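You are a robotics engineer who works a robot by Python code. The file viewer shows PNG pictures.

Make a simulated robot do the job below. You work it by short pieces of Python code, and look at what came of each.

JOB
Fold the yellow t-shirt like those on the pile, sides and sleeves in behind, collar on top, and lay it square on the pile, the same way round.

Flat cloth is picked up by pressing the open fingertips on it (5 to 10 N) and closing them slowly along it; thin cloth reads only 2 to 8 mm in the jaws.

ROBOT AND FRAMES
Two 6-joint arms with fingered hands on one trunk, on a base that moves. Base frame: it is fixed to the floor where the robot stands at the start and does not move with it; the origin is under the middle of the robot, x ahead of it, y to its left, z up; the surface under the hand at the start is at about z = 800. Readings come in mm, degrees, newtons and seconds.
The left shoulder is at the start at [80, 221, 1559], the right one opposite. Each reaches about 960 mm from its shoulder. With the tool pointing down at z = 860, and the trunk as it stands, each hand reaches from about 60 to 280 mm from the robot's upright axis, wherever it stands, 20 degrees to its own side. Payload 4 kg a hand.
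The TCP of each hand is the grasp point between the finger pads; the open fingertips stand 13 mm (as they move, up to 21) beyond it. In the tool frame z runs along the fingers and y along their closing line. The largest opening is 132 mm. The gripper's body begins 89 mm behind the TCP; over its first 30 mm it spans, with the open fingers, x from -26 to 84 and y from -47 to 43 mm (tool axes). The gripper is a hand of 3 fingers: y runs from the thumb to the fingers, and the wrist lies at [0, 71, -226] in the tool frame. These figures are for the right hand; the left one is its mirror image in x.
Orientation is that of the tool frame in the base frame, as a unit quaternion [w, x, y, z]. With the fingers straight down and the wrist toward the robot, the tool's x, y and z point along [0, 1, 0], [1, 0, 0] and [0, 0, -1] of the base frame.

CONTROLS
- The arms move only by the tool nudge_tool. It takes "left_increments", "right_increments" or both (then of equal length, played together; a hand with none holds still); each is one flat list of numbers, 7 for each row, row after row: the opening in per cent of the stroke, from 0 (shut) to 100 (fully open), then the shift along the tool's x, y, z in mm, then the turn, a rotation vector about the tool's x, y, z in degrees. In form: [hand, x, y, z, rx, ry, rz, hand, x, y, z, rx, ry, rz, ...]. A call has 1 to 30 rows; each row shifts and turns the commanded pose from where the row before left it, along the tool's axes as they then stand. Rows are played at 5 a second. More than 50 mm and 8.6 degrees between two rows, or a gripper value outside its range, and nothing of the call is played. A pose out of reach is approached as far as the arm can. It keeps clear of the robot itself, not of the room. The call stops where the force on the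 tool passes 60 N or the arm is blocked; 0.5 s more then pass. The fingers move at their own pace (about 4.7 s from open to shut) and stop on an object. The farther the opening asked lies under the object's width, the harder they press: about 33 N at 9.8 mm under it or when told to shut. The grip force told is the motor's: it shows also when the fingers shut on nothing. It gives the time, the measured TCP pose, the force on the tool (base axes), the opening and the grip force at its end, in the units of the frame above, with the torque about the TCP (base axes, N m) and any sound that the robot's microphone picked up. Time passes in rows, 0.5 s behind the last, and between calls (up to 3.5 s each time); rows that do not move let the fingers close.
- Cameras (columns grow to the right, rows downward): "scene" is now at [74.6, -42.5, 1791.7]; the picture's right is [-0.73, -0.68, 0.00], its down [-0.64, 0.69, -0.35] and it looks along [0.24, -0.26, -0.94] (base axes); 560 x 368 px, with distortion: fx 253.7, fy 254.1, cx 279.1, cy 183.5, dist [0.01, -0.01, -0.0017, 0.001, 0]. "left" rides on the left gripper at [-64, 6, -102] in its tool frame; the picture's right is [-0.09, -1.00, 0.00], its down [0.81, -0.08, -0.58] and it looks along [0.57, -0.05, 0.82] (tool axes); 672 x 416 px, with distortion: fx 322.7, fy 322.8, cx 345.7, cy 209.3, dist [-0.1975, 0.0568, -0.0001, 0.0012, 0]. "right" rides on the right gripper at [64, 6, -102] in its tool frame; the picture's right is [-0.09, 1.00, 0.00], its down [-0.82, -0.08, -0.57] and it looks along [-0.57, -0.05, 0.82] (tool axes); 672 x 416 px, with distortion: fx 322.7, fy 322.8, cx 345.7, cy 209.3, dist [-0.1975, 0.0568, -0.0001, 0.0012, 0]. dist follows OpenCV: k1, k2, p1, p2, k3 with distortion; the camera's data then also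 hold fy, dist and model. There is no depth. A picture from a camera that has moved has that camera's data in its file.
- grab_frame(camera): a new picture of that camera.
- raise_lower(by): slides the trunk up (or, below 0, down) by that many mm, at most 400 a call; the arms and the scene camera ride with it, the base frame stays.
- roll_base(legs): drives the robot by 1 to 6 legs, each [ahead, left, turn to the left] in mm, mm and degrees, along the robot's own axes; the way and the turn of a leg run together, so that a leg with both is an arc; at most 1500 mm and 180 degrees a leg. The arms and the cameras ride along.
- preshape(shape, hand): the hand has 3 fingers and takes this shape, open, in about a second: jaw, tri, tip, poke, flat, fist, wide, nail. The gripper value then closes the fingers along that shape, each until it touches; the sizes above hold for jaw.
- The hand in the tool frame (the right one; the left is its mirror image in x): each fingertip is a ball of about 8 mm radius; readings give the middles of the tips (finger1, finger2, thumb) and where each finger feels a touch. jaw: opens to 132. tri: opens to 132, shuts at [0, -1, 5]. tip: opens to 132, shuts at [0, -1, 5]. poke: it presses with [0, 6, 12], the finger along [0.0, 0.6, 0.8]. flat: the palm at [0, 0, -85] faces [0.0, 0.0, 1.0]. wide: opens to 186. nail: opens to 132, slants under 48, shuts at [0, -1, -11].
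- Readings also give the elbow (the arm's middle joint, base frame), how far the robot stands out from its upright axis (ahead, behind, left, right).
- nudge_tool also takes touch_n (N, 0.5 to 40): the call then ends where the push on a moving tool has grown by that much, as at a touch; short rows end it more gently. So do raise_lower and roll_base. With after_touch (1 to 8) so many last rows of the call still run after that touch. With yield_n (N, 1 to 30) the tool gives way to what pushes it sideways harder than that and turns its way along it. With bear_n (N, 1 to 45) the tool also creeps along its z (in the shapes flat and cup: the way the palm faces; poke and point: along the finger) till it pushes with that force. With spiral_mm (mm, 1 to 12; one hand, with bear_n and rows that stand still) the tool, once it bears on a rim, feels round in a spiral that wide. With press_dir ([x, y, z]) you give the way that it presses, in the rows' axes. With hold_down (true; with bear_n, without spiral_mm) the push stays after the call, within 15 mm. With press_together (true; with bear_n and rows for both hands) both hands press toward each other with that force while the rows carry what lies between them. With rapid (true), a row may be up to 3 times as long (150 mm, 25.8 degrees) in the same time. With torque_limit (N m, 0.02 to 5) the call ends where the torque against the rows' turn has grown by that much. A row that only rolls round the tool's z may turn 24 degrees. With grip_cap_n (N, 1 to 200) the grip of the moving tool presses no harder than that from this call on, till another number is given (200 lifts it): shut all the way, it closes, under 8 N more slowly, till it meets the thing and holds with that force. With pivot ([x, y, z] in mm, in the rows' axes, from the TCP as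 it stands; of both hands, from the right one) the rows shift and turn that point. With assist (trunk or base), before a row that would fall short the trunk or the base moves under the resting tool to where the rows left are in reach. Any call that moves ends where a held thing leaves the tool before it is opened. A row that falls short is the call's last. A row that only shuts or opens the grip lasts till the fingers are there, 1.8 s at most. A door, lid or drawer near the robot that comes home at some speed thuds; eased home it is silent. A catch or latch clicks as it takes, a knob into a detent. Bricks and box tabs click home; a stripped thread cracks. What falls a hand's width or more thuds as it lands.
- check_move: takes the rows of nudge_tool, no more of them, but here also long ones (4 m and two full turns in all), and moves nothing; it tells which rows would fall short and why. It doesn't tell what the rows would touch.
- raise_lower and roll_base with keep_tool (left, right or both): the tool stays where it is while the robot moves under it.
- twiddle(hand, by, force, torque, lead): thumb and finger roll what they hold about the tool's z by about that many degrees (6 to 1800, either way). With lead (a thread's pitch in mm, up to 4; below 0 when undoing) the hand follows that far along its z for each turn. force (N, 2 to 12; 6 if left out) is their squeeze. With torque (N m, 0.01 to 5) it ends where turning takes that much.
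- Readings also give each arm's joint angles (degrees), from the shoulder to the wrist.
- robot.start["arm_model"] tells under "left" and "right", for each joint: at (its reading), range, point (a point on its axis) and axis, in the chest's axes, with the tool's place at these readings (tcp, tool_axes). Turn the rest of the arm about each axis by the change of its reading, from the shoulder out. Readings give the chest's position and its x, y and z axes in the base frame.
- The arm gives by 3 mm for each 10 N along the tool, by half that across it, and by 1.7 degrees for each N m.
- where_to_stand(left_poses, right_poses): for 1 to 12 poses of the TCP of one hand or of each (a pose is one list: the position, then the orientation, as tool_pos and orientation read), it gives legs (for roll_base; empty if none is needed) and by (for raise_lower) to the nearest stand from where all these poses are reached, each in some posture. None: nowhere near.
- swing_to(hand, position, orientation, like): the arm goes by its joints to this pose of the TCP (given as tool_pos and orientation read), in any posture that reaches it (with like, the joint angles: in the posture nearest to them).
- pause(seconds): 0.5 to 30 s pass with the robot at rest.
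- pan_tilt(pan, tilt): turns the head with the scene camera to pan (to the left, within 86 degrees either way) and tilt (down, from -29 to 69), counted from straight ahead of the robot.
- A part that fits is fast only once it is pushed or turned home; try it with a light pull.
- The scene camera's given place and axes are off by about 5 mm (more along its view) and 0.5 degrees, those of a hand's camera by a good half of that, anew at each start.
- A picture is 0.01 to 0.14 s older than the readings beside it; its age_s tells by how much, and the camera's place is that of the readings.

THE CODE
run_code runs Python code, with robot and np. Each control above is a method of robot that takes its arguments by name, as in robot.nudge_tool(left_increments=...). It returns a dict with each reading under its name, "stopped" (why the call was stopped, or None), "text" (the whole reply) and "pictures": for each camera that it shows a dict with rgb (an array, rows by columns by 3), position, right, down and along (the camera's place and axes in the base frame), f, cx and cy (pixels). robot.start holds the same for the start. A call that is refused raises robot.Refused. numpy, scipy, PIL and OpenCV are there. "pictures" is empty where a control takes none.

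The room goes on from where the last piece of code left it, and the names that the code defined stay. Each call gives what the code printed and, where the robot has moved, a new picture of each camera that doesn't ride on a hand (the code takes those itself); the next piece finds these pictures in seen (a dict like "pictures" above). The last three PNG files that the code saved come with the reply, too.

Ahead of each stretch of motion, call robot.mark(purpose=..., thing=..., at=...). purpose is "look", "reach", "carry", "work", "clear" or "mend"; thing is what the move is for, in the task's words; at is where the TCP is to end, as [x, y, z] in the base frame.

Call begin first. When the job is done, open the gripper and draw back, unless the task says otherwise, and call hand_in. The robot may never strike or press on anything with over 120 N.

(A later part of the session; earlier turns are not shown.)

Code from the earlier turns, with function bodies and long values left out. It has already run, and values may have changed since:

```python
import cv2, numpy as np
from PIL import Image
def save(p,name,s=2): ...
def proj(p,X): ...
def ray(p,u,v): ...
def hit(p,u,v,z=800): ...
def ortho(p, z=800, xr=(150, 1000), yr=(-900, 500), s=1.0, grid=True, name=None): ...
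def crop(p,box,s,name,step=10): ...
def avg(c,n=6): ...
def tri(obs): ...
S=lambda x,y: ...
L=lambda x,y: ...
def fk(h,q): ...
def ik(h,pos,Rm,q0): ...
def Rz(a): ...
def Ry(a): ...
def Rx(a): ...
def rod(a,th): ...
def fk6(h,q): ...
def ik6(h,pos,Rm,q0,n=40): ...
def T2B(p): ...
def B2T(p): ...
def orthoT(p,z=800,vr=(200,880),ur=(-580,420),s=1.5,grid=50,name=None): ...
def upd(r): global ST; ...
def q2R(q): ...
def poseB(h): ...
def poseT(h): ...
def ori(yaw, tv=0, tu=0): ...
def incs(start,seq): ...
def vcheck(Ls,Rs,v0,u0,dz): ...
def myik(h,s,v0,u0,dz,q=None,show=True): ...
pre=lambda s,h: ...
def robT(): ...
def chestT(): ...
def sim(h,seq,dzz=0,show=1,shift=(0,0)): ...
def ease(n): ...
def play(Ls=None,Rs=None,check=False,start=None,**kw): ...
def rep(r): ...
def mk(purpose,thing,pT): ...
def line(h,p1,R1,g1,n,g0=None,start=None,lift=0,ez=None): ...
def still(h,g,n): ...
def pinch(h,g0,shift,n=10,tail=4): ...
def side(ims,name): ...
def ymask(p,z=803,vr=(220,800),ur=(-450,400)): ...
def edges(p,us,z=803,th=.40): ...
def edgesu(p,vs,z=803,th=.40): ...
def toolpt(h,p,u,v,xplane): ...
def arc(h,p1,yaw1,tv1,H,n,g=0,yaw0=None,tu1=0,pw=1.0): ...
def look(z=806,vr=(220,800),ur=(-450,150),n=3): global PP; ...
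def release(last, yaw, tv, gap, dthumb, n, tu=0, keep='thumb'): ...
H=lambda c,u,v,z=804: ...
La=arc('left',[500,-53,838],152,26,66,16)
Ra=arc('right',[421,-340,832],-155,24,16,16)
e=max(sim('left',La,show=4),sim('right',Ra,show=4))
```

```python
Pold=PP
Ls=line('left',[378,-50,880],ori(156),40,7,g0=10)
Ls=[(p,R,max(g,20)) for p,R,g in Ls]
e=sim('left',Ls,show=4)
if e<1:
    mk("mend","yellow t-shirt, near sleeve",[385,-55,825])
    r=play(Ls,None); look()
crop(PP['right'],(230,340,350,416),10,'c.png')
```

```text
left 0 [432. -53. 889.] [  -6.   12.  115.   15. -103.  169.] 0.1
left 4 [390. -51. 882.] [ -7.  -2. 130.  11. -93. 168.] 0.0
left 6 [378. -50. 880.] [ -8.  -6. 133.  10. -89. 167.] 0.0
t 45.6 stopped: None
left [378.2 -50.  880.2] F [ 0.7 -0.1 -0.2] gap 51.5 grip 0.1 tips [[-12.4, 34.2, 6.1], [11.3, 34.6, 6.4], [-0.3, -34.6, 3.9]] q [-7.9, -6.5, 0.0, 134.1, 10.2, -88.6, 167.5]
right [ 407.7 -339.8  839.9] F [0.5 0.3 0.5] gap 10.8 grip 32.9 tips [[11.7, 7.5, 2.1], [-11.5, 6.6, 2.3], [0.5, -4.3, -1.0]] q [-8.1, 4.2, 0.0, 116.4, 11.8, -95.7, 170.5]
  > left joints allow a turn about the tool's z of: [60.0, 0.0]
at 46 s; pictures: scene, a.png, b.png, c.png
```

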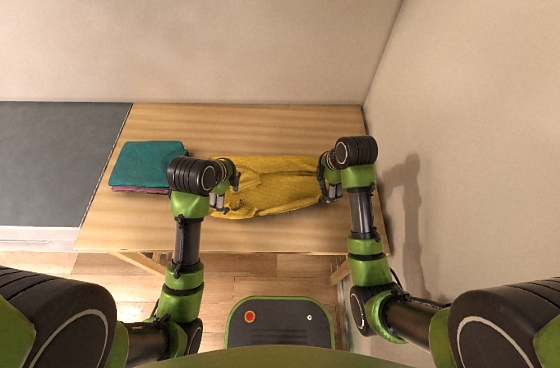

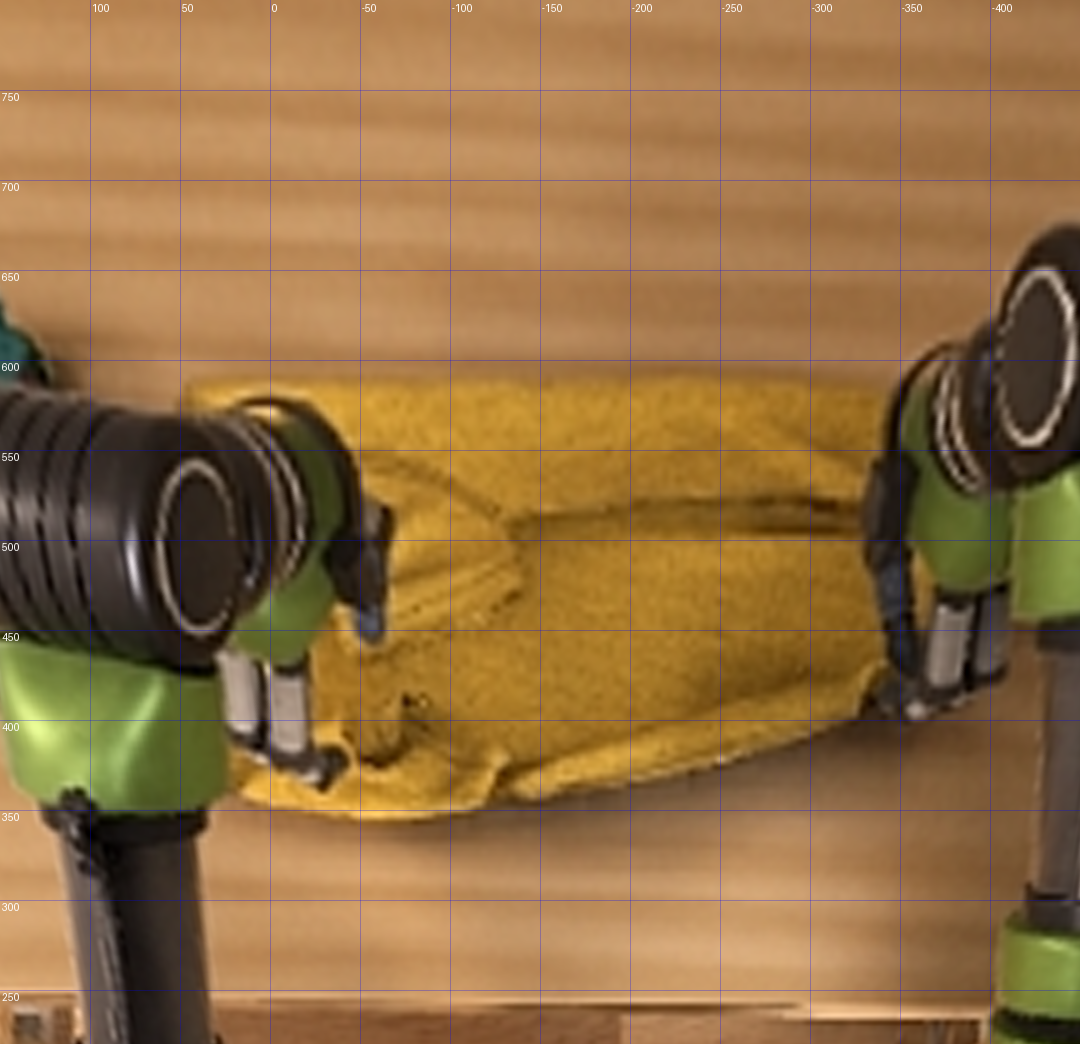

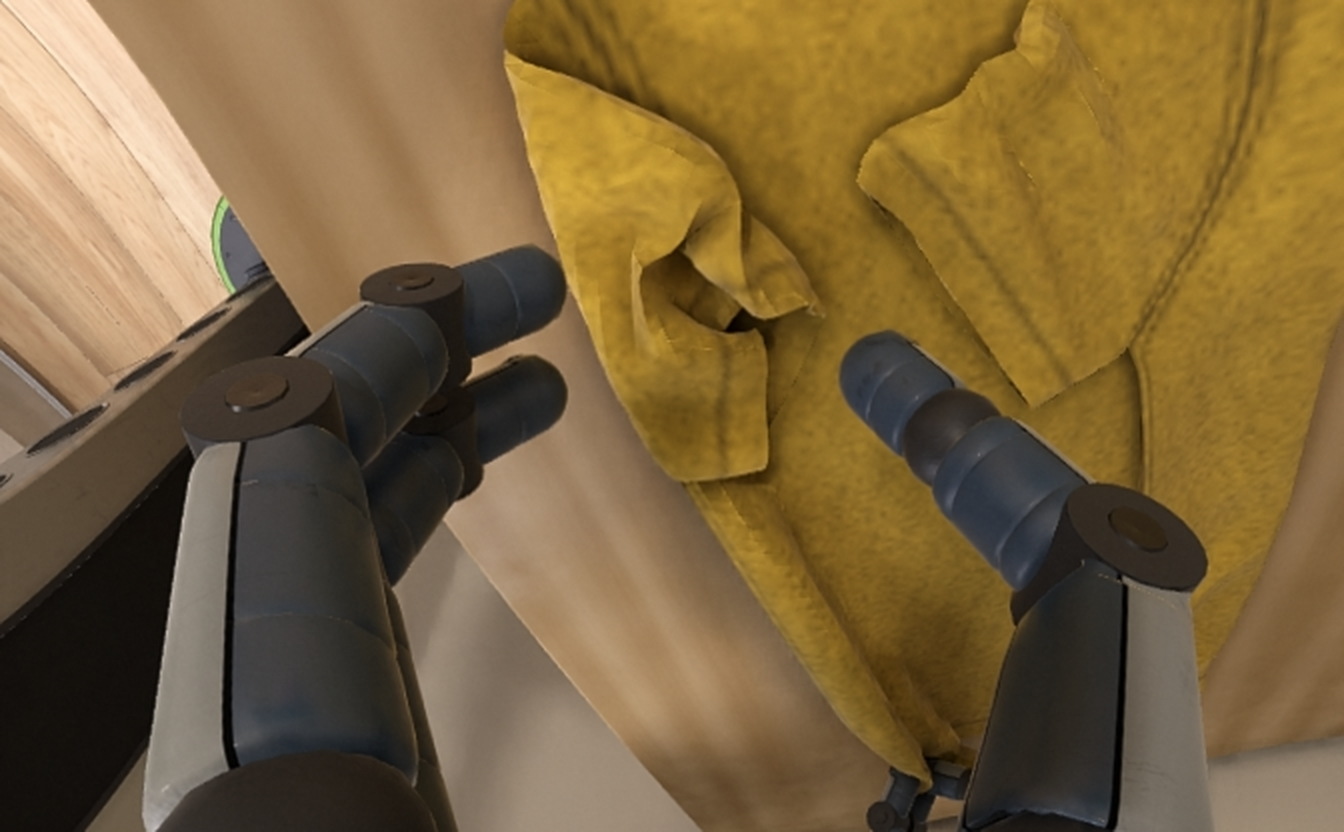

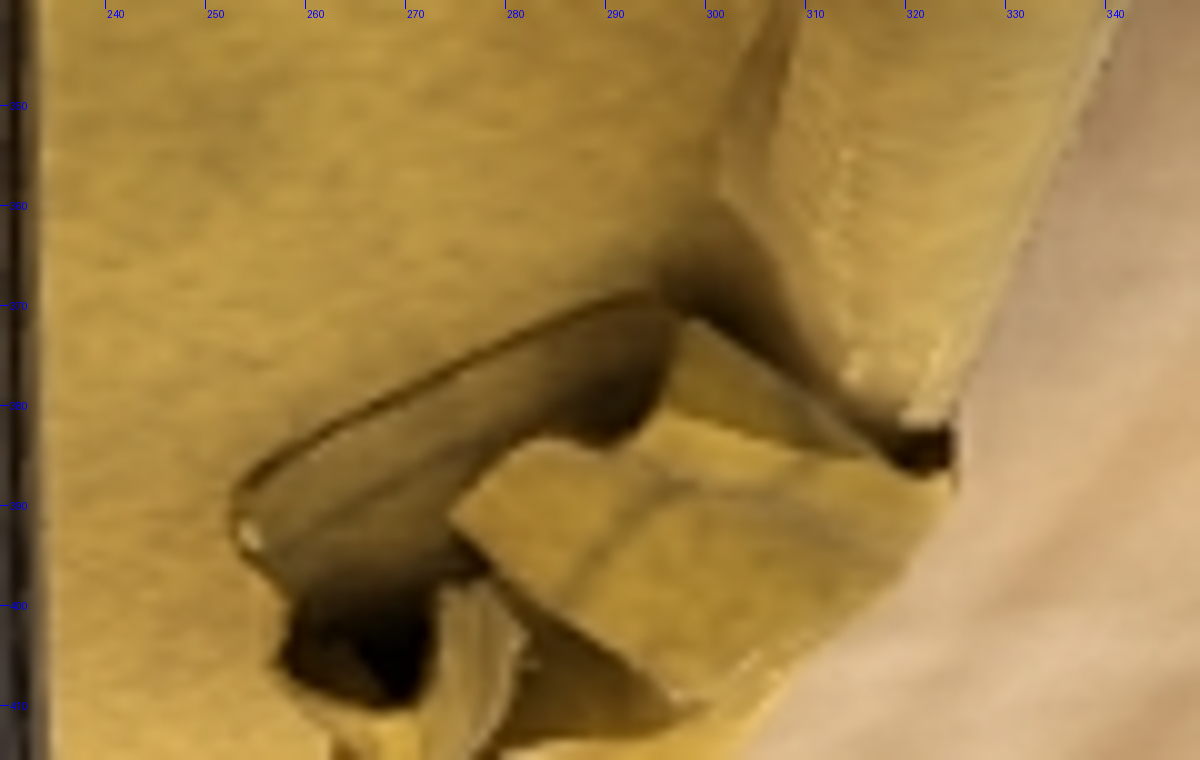

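```python
Rc=lambda x,y:(PP['right'],230+x/10-.5,340+y/10-.5)
Lc=lambda x,y:(PP['left'],x/2-.25,y/2-.25)
Lo=lambda x,y:(Pold['left'],x/2-.25,y/2-.25)
def triT(o):
    X,e=tri(o); return B2T(X).round(1),e
print('tip',triT([Lc(822,315),Rc(245,535)]))
print('low corner',triT([Lc(767,468),Rc(670,410)]))
print('cuff corner',triT([Lc(760,332),Rc(450,515)]))
print('top',triT([Lc(638,262),Rc(690,705)]))
print('fold at shoulder',triT([Lc(506,58),Lo(420,97)]))
print('bunch',triT([Lc(684,243),Lo(575,245)]))
print('far sleeve tip',triT([Lc(860,180),Lo(718,197)]),'far low',triT([Lc(1032,405),Lo(932,425)]))
print('armpit fold',triT([Lc(680,480),Rc(955,460)]))
Image.fromarray(PP['left']['rgb']).crop((240,10,460,270)).resize((220*4,260*4),Image.BICUBIC).save('a.png')
```

```text
tip (array([407.3, -80. , 810.9]), array([0.7, 0.7]))
low corner (array([ 376.9, -124.9,  818.9]), array([1.8, 1.8]))
cuff corner (array([387.7, -80.3, 810.1]), array([1.2, 1.2]))
top (array([360.2, -45.5, 819.2]), array([4., 4.]))
fold at shoulder (array([351.6,  14.6, 814.1]), array([0.1, 0.1]))
bunch (array([376.8, -45.1, 812.5]), array([0.6, 0.6]))
far sleeve tip (array([426.3, -42.7, 813. ]), array([0.3, 0.3])) far low (array([ 469.7, -132.7,  812.5]), array([0.2, 0.2]))
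armpit fold (array([ 349.1, -117.8,  822.7]), array([1.9, 1.9]))
at 46 s; pictures: a.png
```

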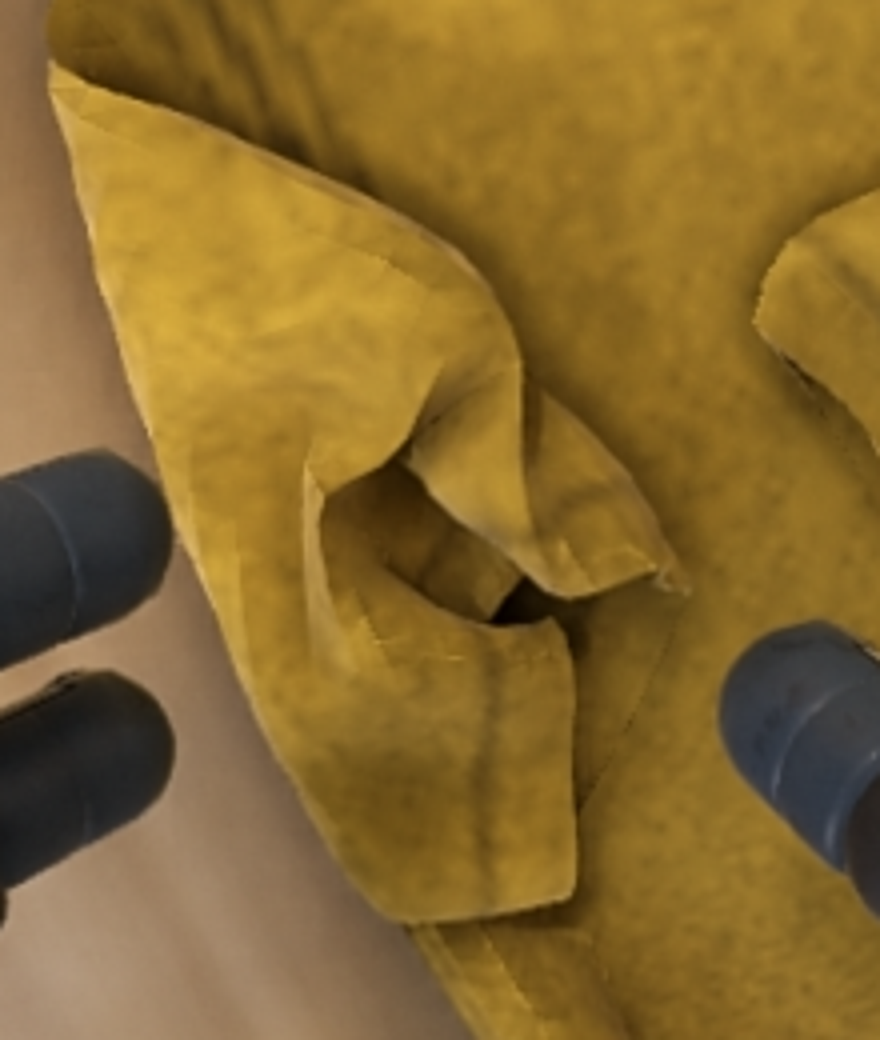

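```python
Ls=line('left',[385,-52,819.5],ori(154,4),35,6,g0=40)
e=sim('left',Ls,show=4)
if e<1:
    r=play(Ls,None); look()
```

```text
left 0 [379. -50. 874.] [ -8.  -6. 132.  10. -88. 167.] 0.1
left 4 [384. -52. 825.] [ -8.  -6. 124.  12. -83. 164.] 0.2
left 5 [385. -52. 820.] [ -8.  -6. 123.  12. -83. 164.] 0.1
t 47.8 stopped: None
left [384.8 -51.8 819.1] F [0.3 0.1 0.8] gap 47.2 grip 0.1 tips [[-12.5, 30.4, 5.2], [11.8, 31.1, 5.0], [0.0, -31.2, 4.0]] q [-7.3, -7.2, 0.0, 124.2, 12.6, -82.5, 163.8]
right [ 407.7 -339.8  839.9] F [0.6 0.4 0.4] gap 10.8 grip 32.8 tips [[11.7, 7.5, 2.1], [-11.5, 6.6, 2.3], [0.5, -4.3, -1.0]] q [-8.1, 4.2, 0.0, 116.4, 11.8, -95.7, 170.5]
  > left joints allow a turn about the tool's z of: [60.0, 0.0]
at 48 s; pictures: scene, a.png, b.png, c.png
```

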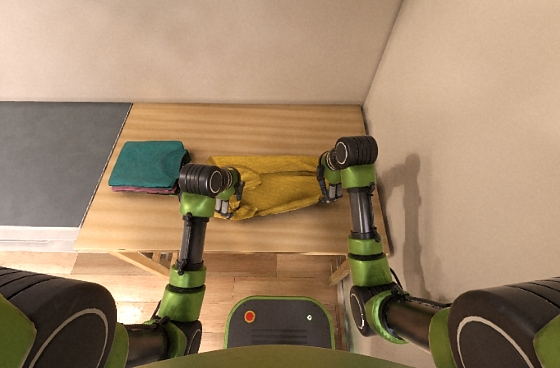

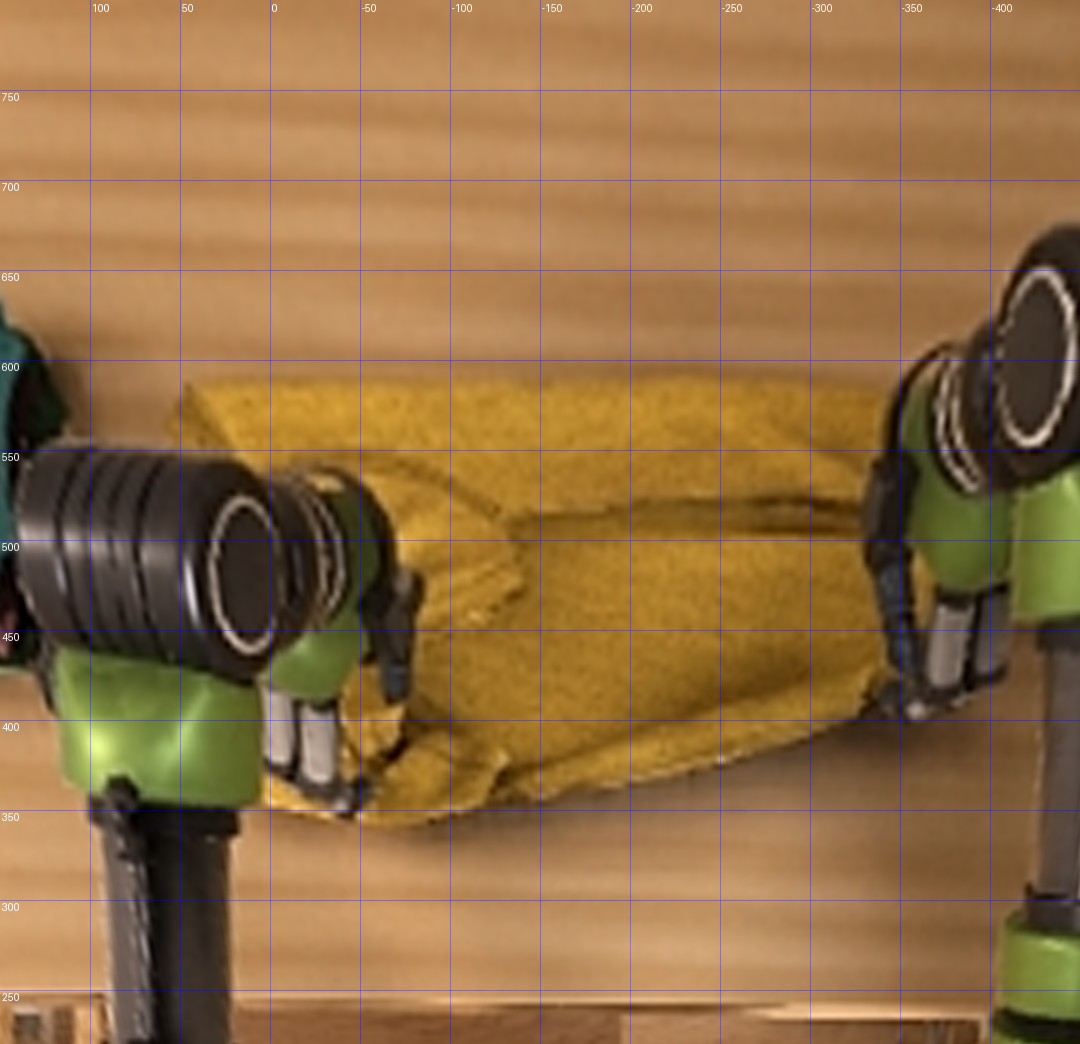

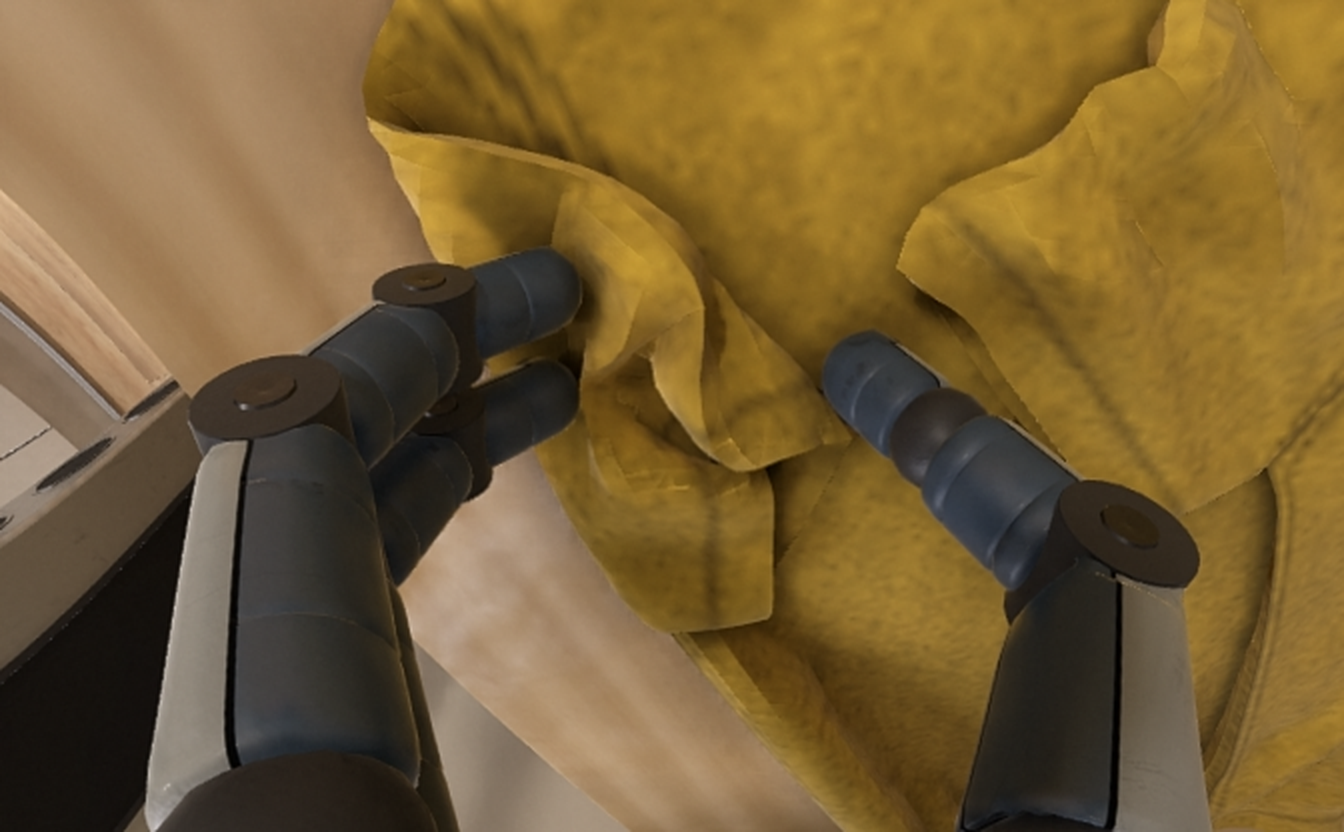

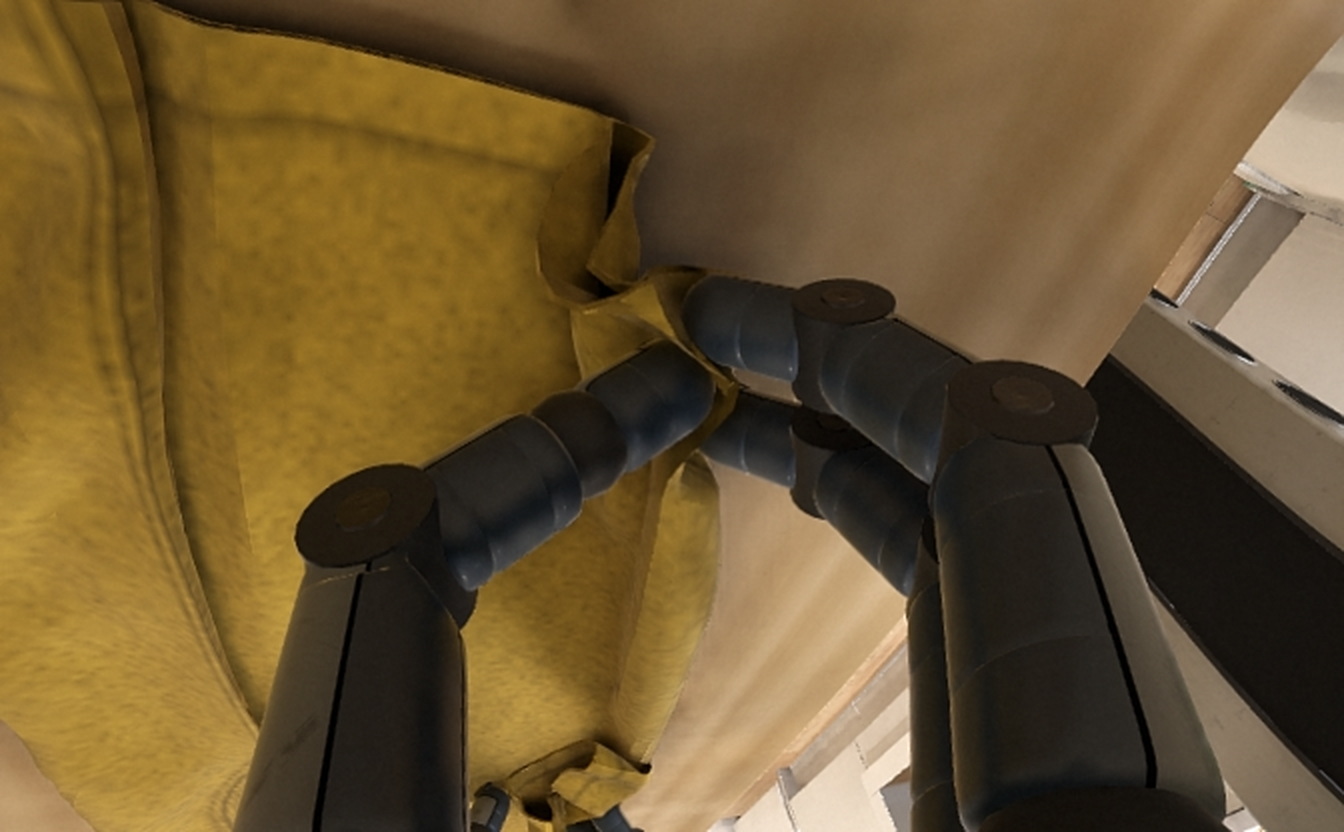

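```python
p,R=poseT('left')
Ls=[(p+np.array([4,-2,-2.0])*i/9,R,35*(1-i/9)) for i in range(1,10)]; Ls+=[Ls[-1]]*3
r=play(Ls,None); look()
```

```text
t 51.0 stopped: None
left [388.7 -53.3 817.6] F [-0.3 -0.7  1.3] gap 10.0 grip 32.9 tips [[-11.7, 7.3, 2.7], [11.6, 6.9, 2.5], [0.1, -5.3, 0.0]] q [-7.4, -6.6, 0.0, 123.4, 12.5, -82.2, 163.9]
right [ 407.7 -339.9  839.9] F [0.5 0.  0.6] gap 10.8 grip 33.2 tips [[11.7, 7.5, 2.1], [-11.5, 6.6, 2.3], [0.5, -4.3, -1.0]] q [-8.1, 4.2, 0.0, 116.4, 11.8, -95.7, 170.5]
  > left_mean force: [-0.36, -0.35, 1.02]
  > right_mean force: [0.66, -0.06, 0.51]
  > left joints allow a turn about the tool's z of: [70.0, 0.0]
at 51 s; pictures: scene, a.png, b.png, c.png
```

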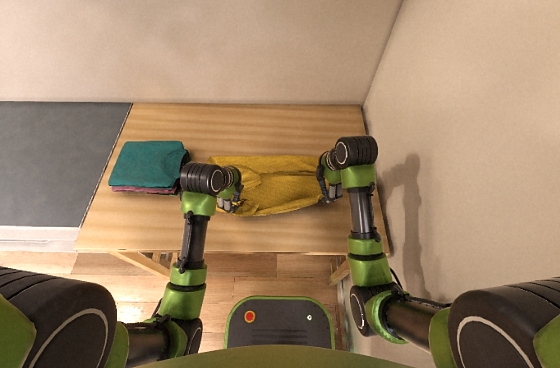

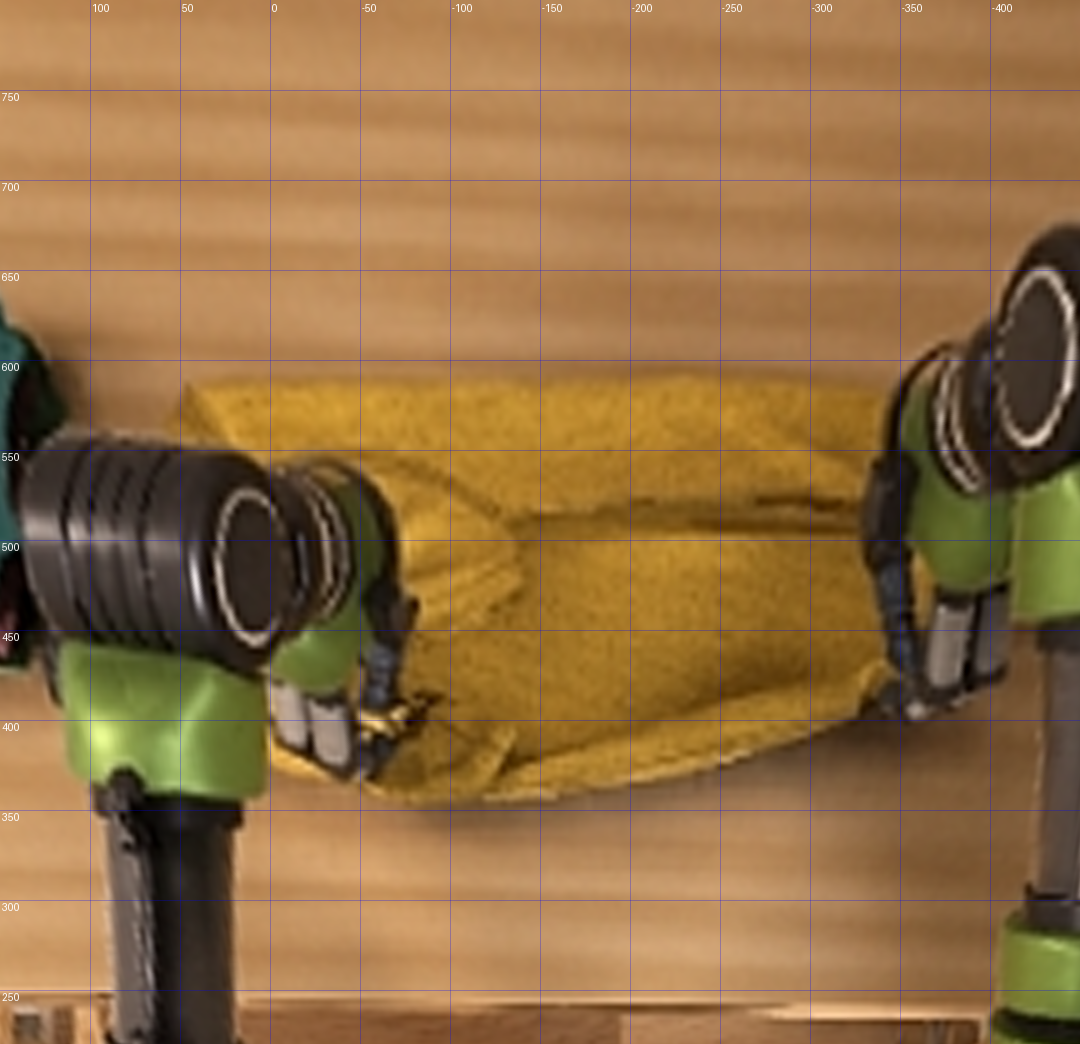

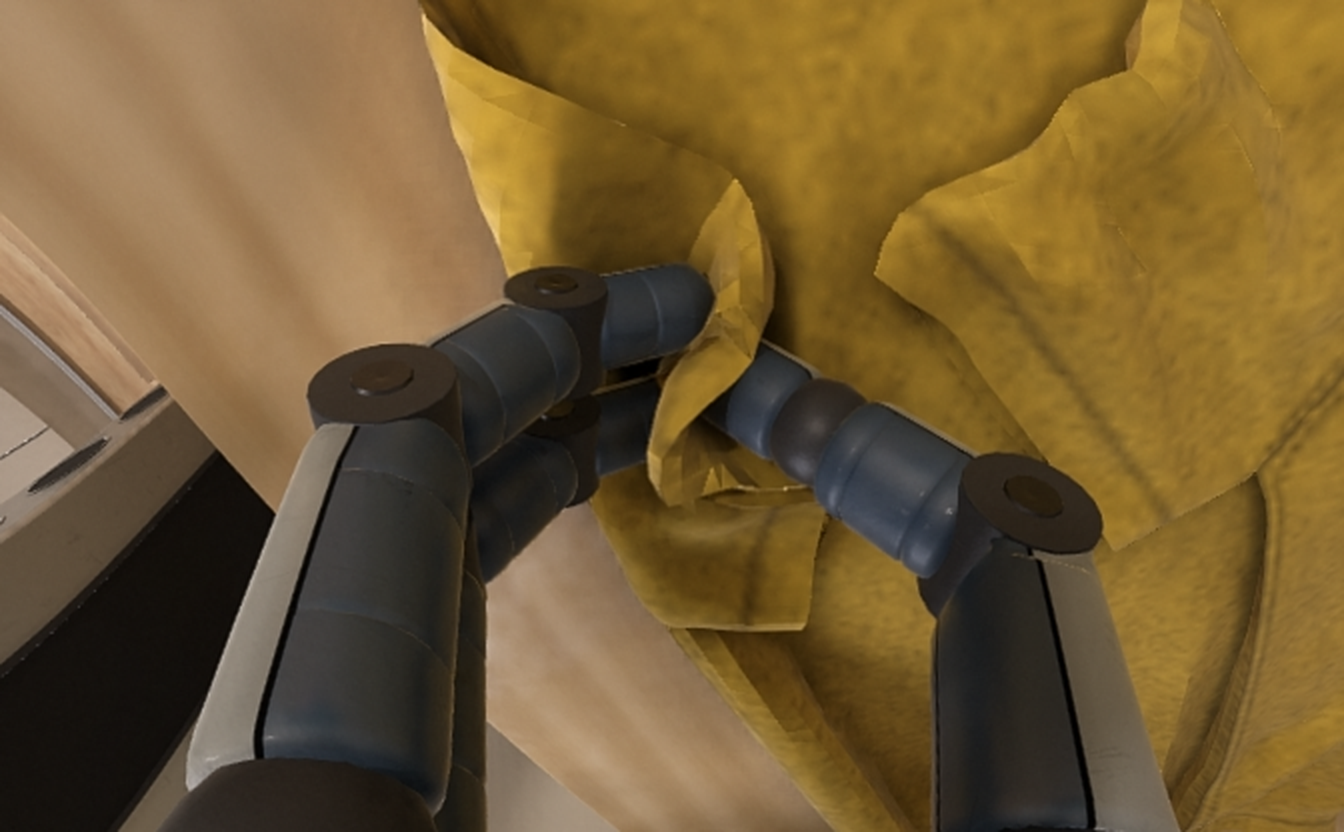

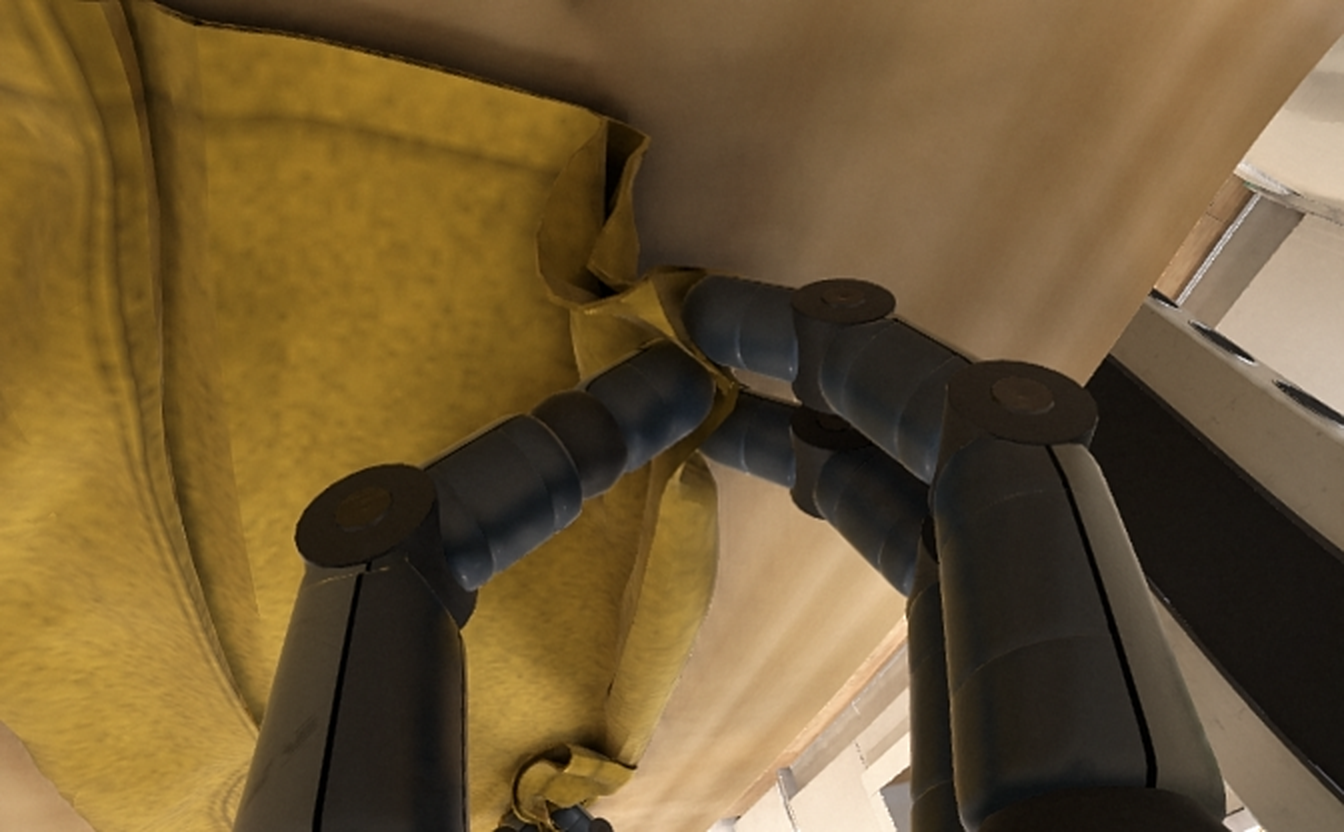

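```python
La=arc('left',[482,-36,846],154,22,32,11)
e=sim('left',La,show=4)
if e<1:
    mk("work","yellow t-shirt, fold near side in",[497,-36,838])
    r=play(La,None); look()
print('hem foot',H('right',615,120,803),H('right',652,140,808))
orthoT(PP['left'],z=808,vr=(340,630),ur=(-400,100),s=2.6,name='c.png')
```

```text
left 0 [389. -53. 823.] [ -8.  -5. 123.  12. -84. 164.] 0.2
left 4 [425. -46. 860.] [ -5.   7. 116.  14. -97. 166.] 0.0
left 8 [479. -37. 856.] [  -3.   19.   99.   16. -100.  165.] 0.0
left 10 [482. -36. 846.] [  -3.   20.   96.   16. -100.  165.] 0.1
t 53.8 stopped: None
left [481.6 -36.  846.3] F [ 1.1 -0.4  1.3] gap 10.0 grip 32.4 tips [[-11.7, 7.3, 2.7], [12.3, 7.6, 2.8], [0.2, -5.0, -1.3]] q [-2.8, 19.0, 0.0, 97.3, 16.0, -100.3, 165.2]
right [ 407.7 -339.8  839.9] F [0.7 0.2 0.8] gap 10.8 grip 32.9 tips [[11.7, 7.5, 2.1], [-11.5, 6.6, 2.3], [0.5, -4.3, -1.0]] q [-8.2, 4.1, 0.0, 116.6, 11.8, -95.8, 170.6]
  > left joints allow a turn about the tool's z of: [50.0, 0.0]
hem foot [ 425.4 -375.2  803. ] [ 418.3 -374.3  808. ]
at 54 s; pictures: scene, a.png, b.png, c.png
```

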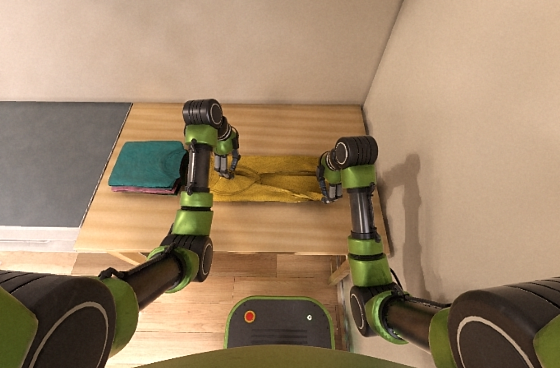

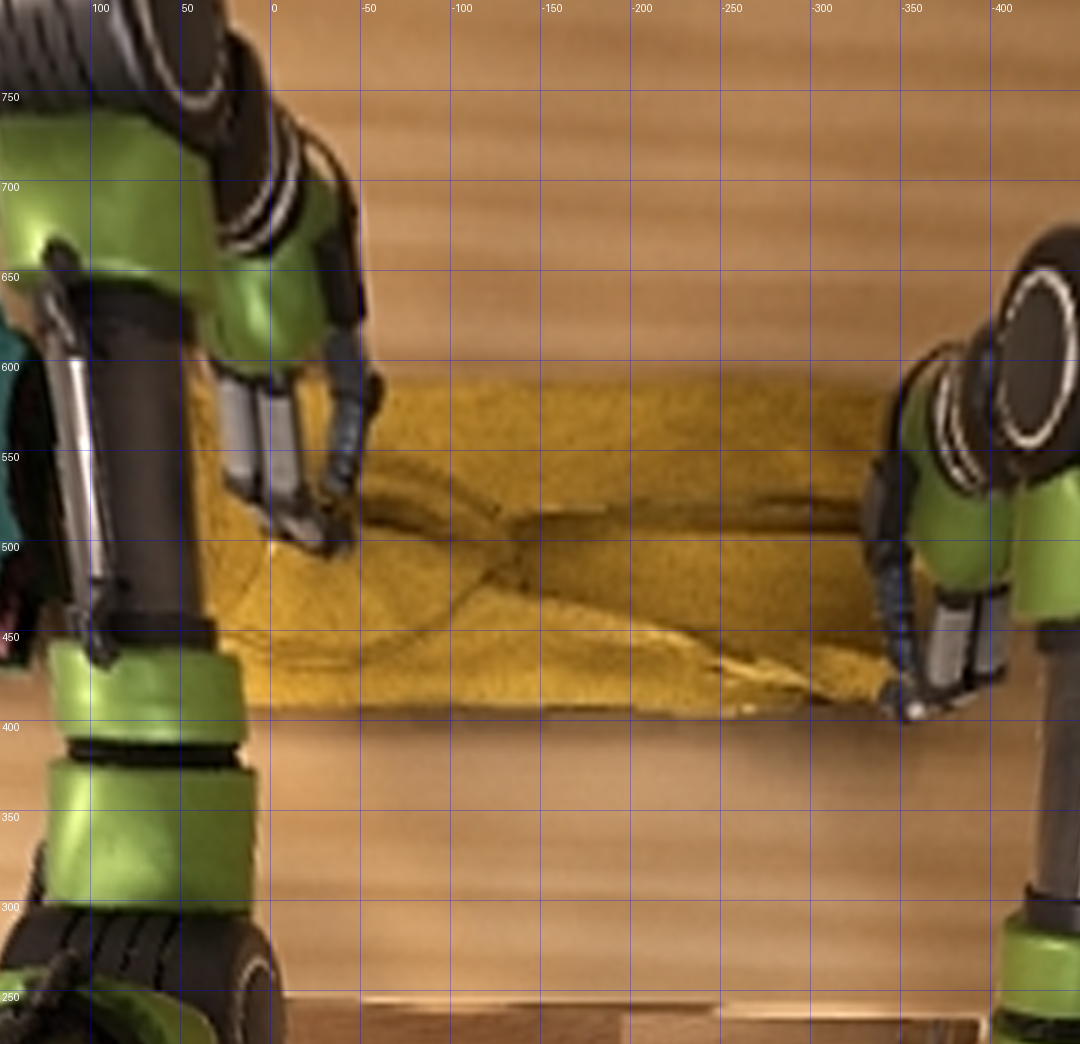

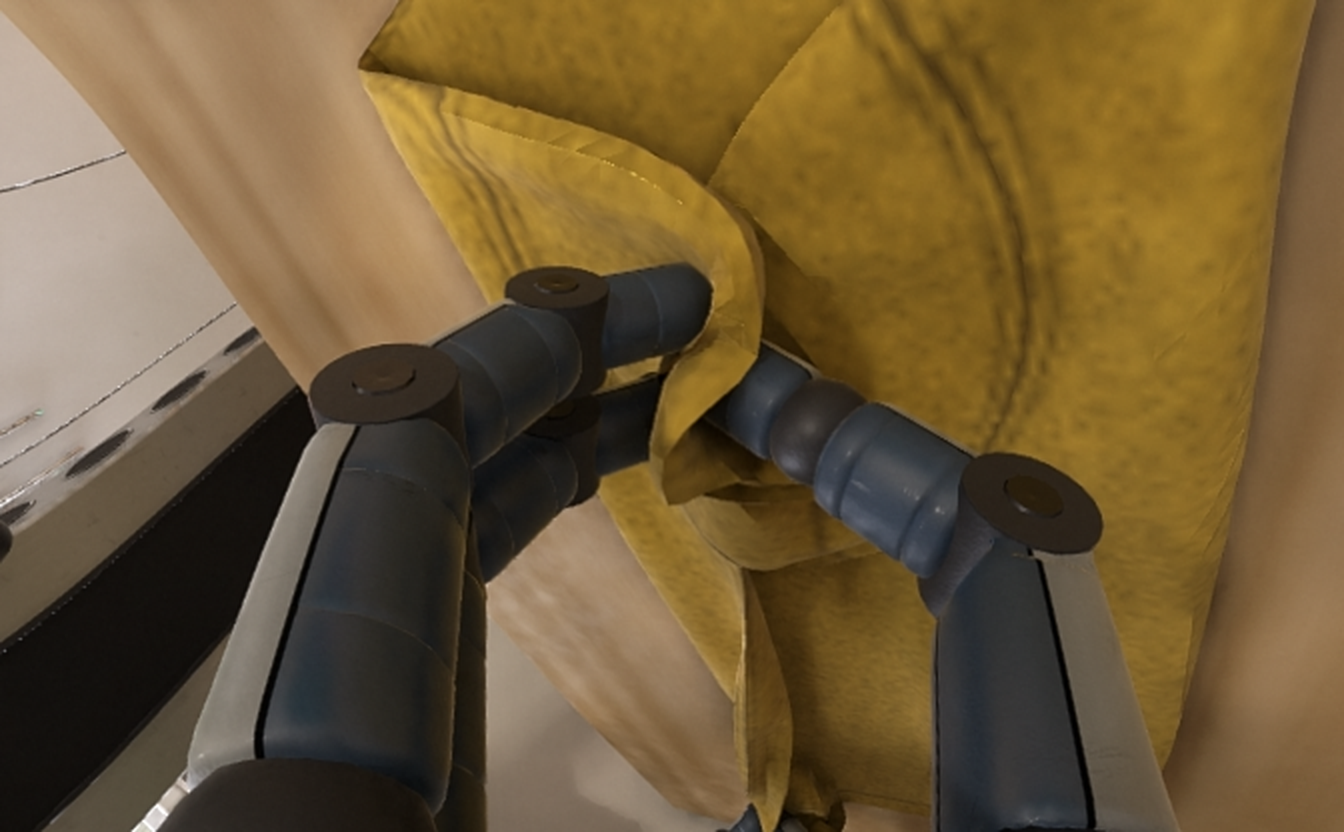

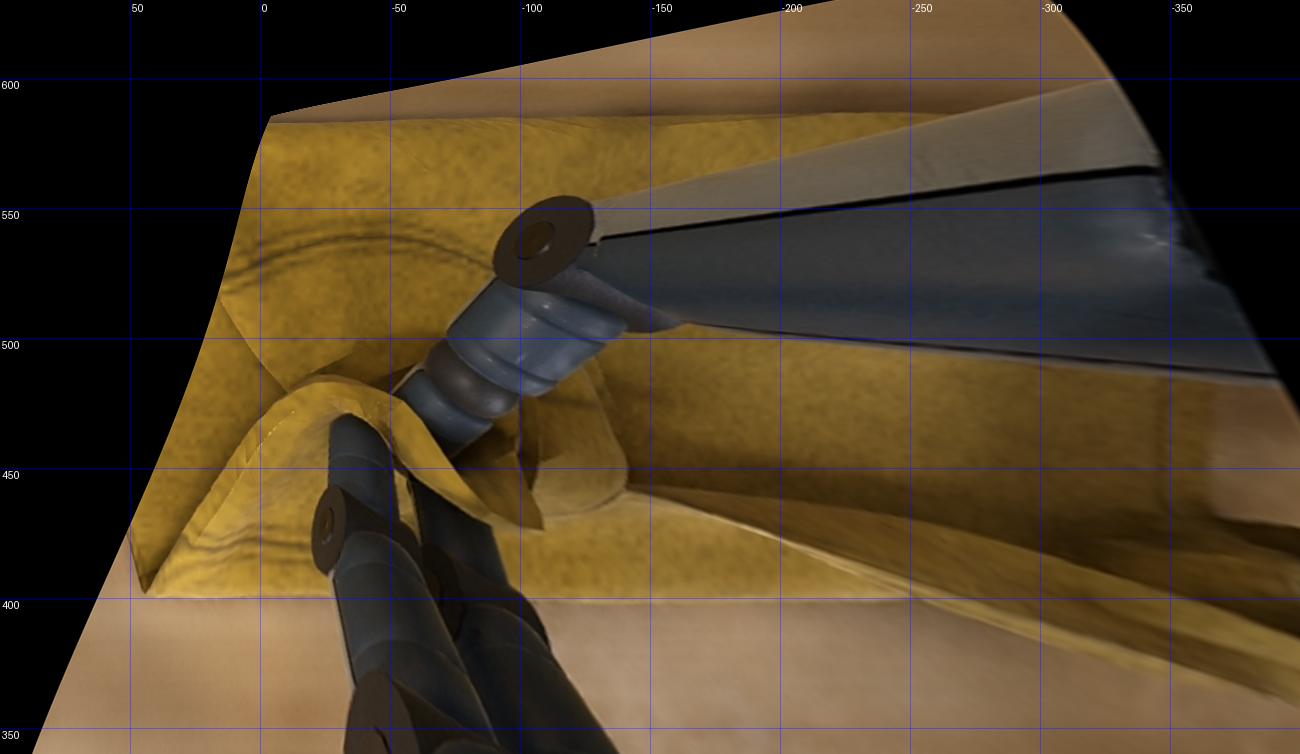

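```python
Ls=line('left',[489,-35,835],ori(154,24),0,6); Rs=line('right',[400,-341,826],ori(-155,24),0,6)
e=max(sim('left',Ls,show=6),sim('right',Rs,show=6))
if e<1:
    r=play(Ls,Rs); look()
```

```text
left 0 [482. -36. 845.] [  -3.   20.   96.   16. -100.  165.] 0.1
left 5 [489. -35. 835.] [ -3.  21.  92.  16. -99. 165.] 0.0
right 0 [ 407. -340.  839.] [ -8.   5. 115.  12. -96. 170.] 0.1
right 5 [ 400. -341.  826.] [  -7.    8.  108.   14. -101.  170.] 0.0
t 55.3 stopped: None
left [489.2 -35.  834.9] F [ 0.5 -0.1  1.6] gap 10.0 grip 32.8 tips [[-11.7, 7.3, 2.7], [12.3, 7.6, 2.8], [0.2, -5.0, -1.3]] q [-2.8, 20.4, 0.0, 93.3, 15.7, -99.1, 164.7]
right [ 400.  -340.7  826.5] F [1.5 0.3 1.3] gap 11.0 grip 33.2 tips [[11.7, 7.5, 2.1], [-11.5, 6.6, 2.3], [0.5, -4.3, -1.0]] q [-7.5, 7.5, 0.0, 109.7, 13.9, -101.4, 170.7]
  > left joints allow a turn about the tool's z of: [50.0, -10.0]
  > right joints allow a turn about the tool's z of: [0.0, -50.0]
at 55 s; pictures: scene, a.png, b.png, c.png
```

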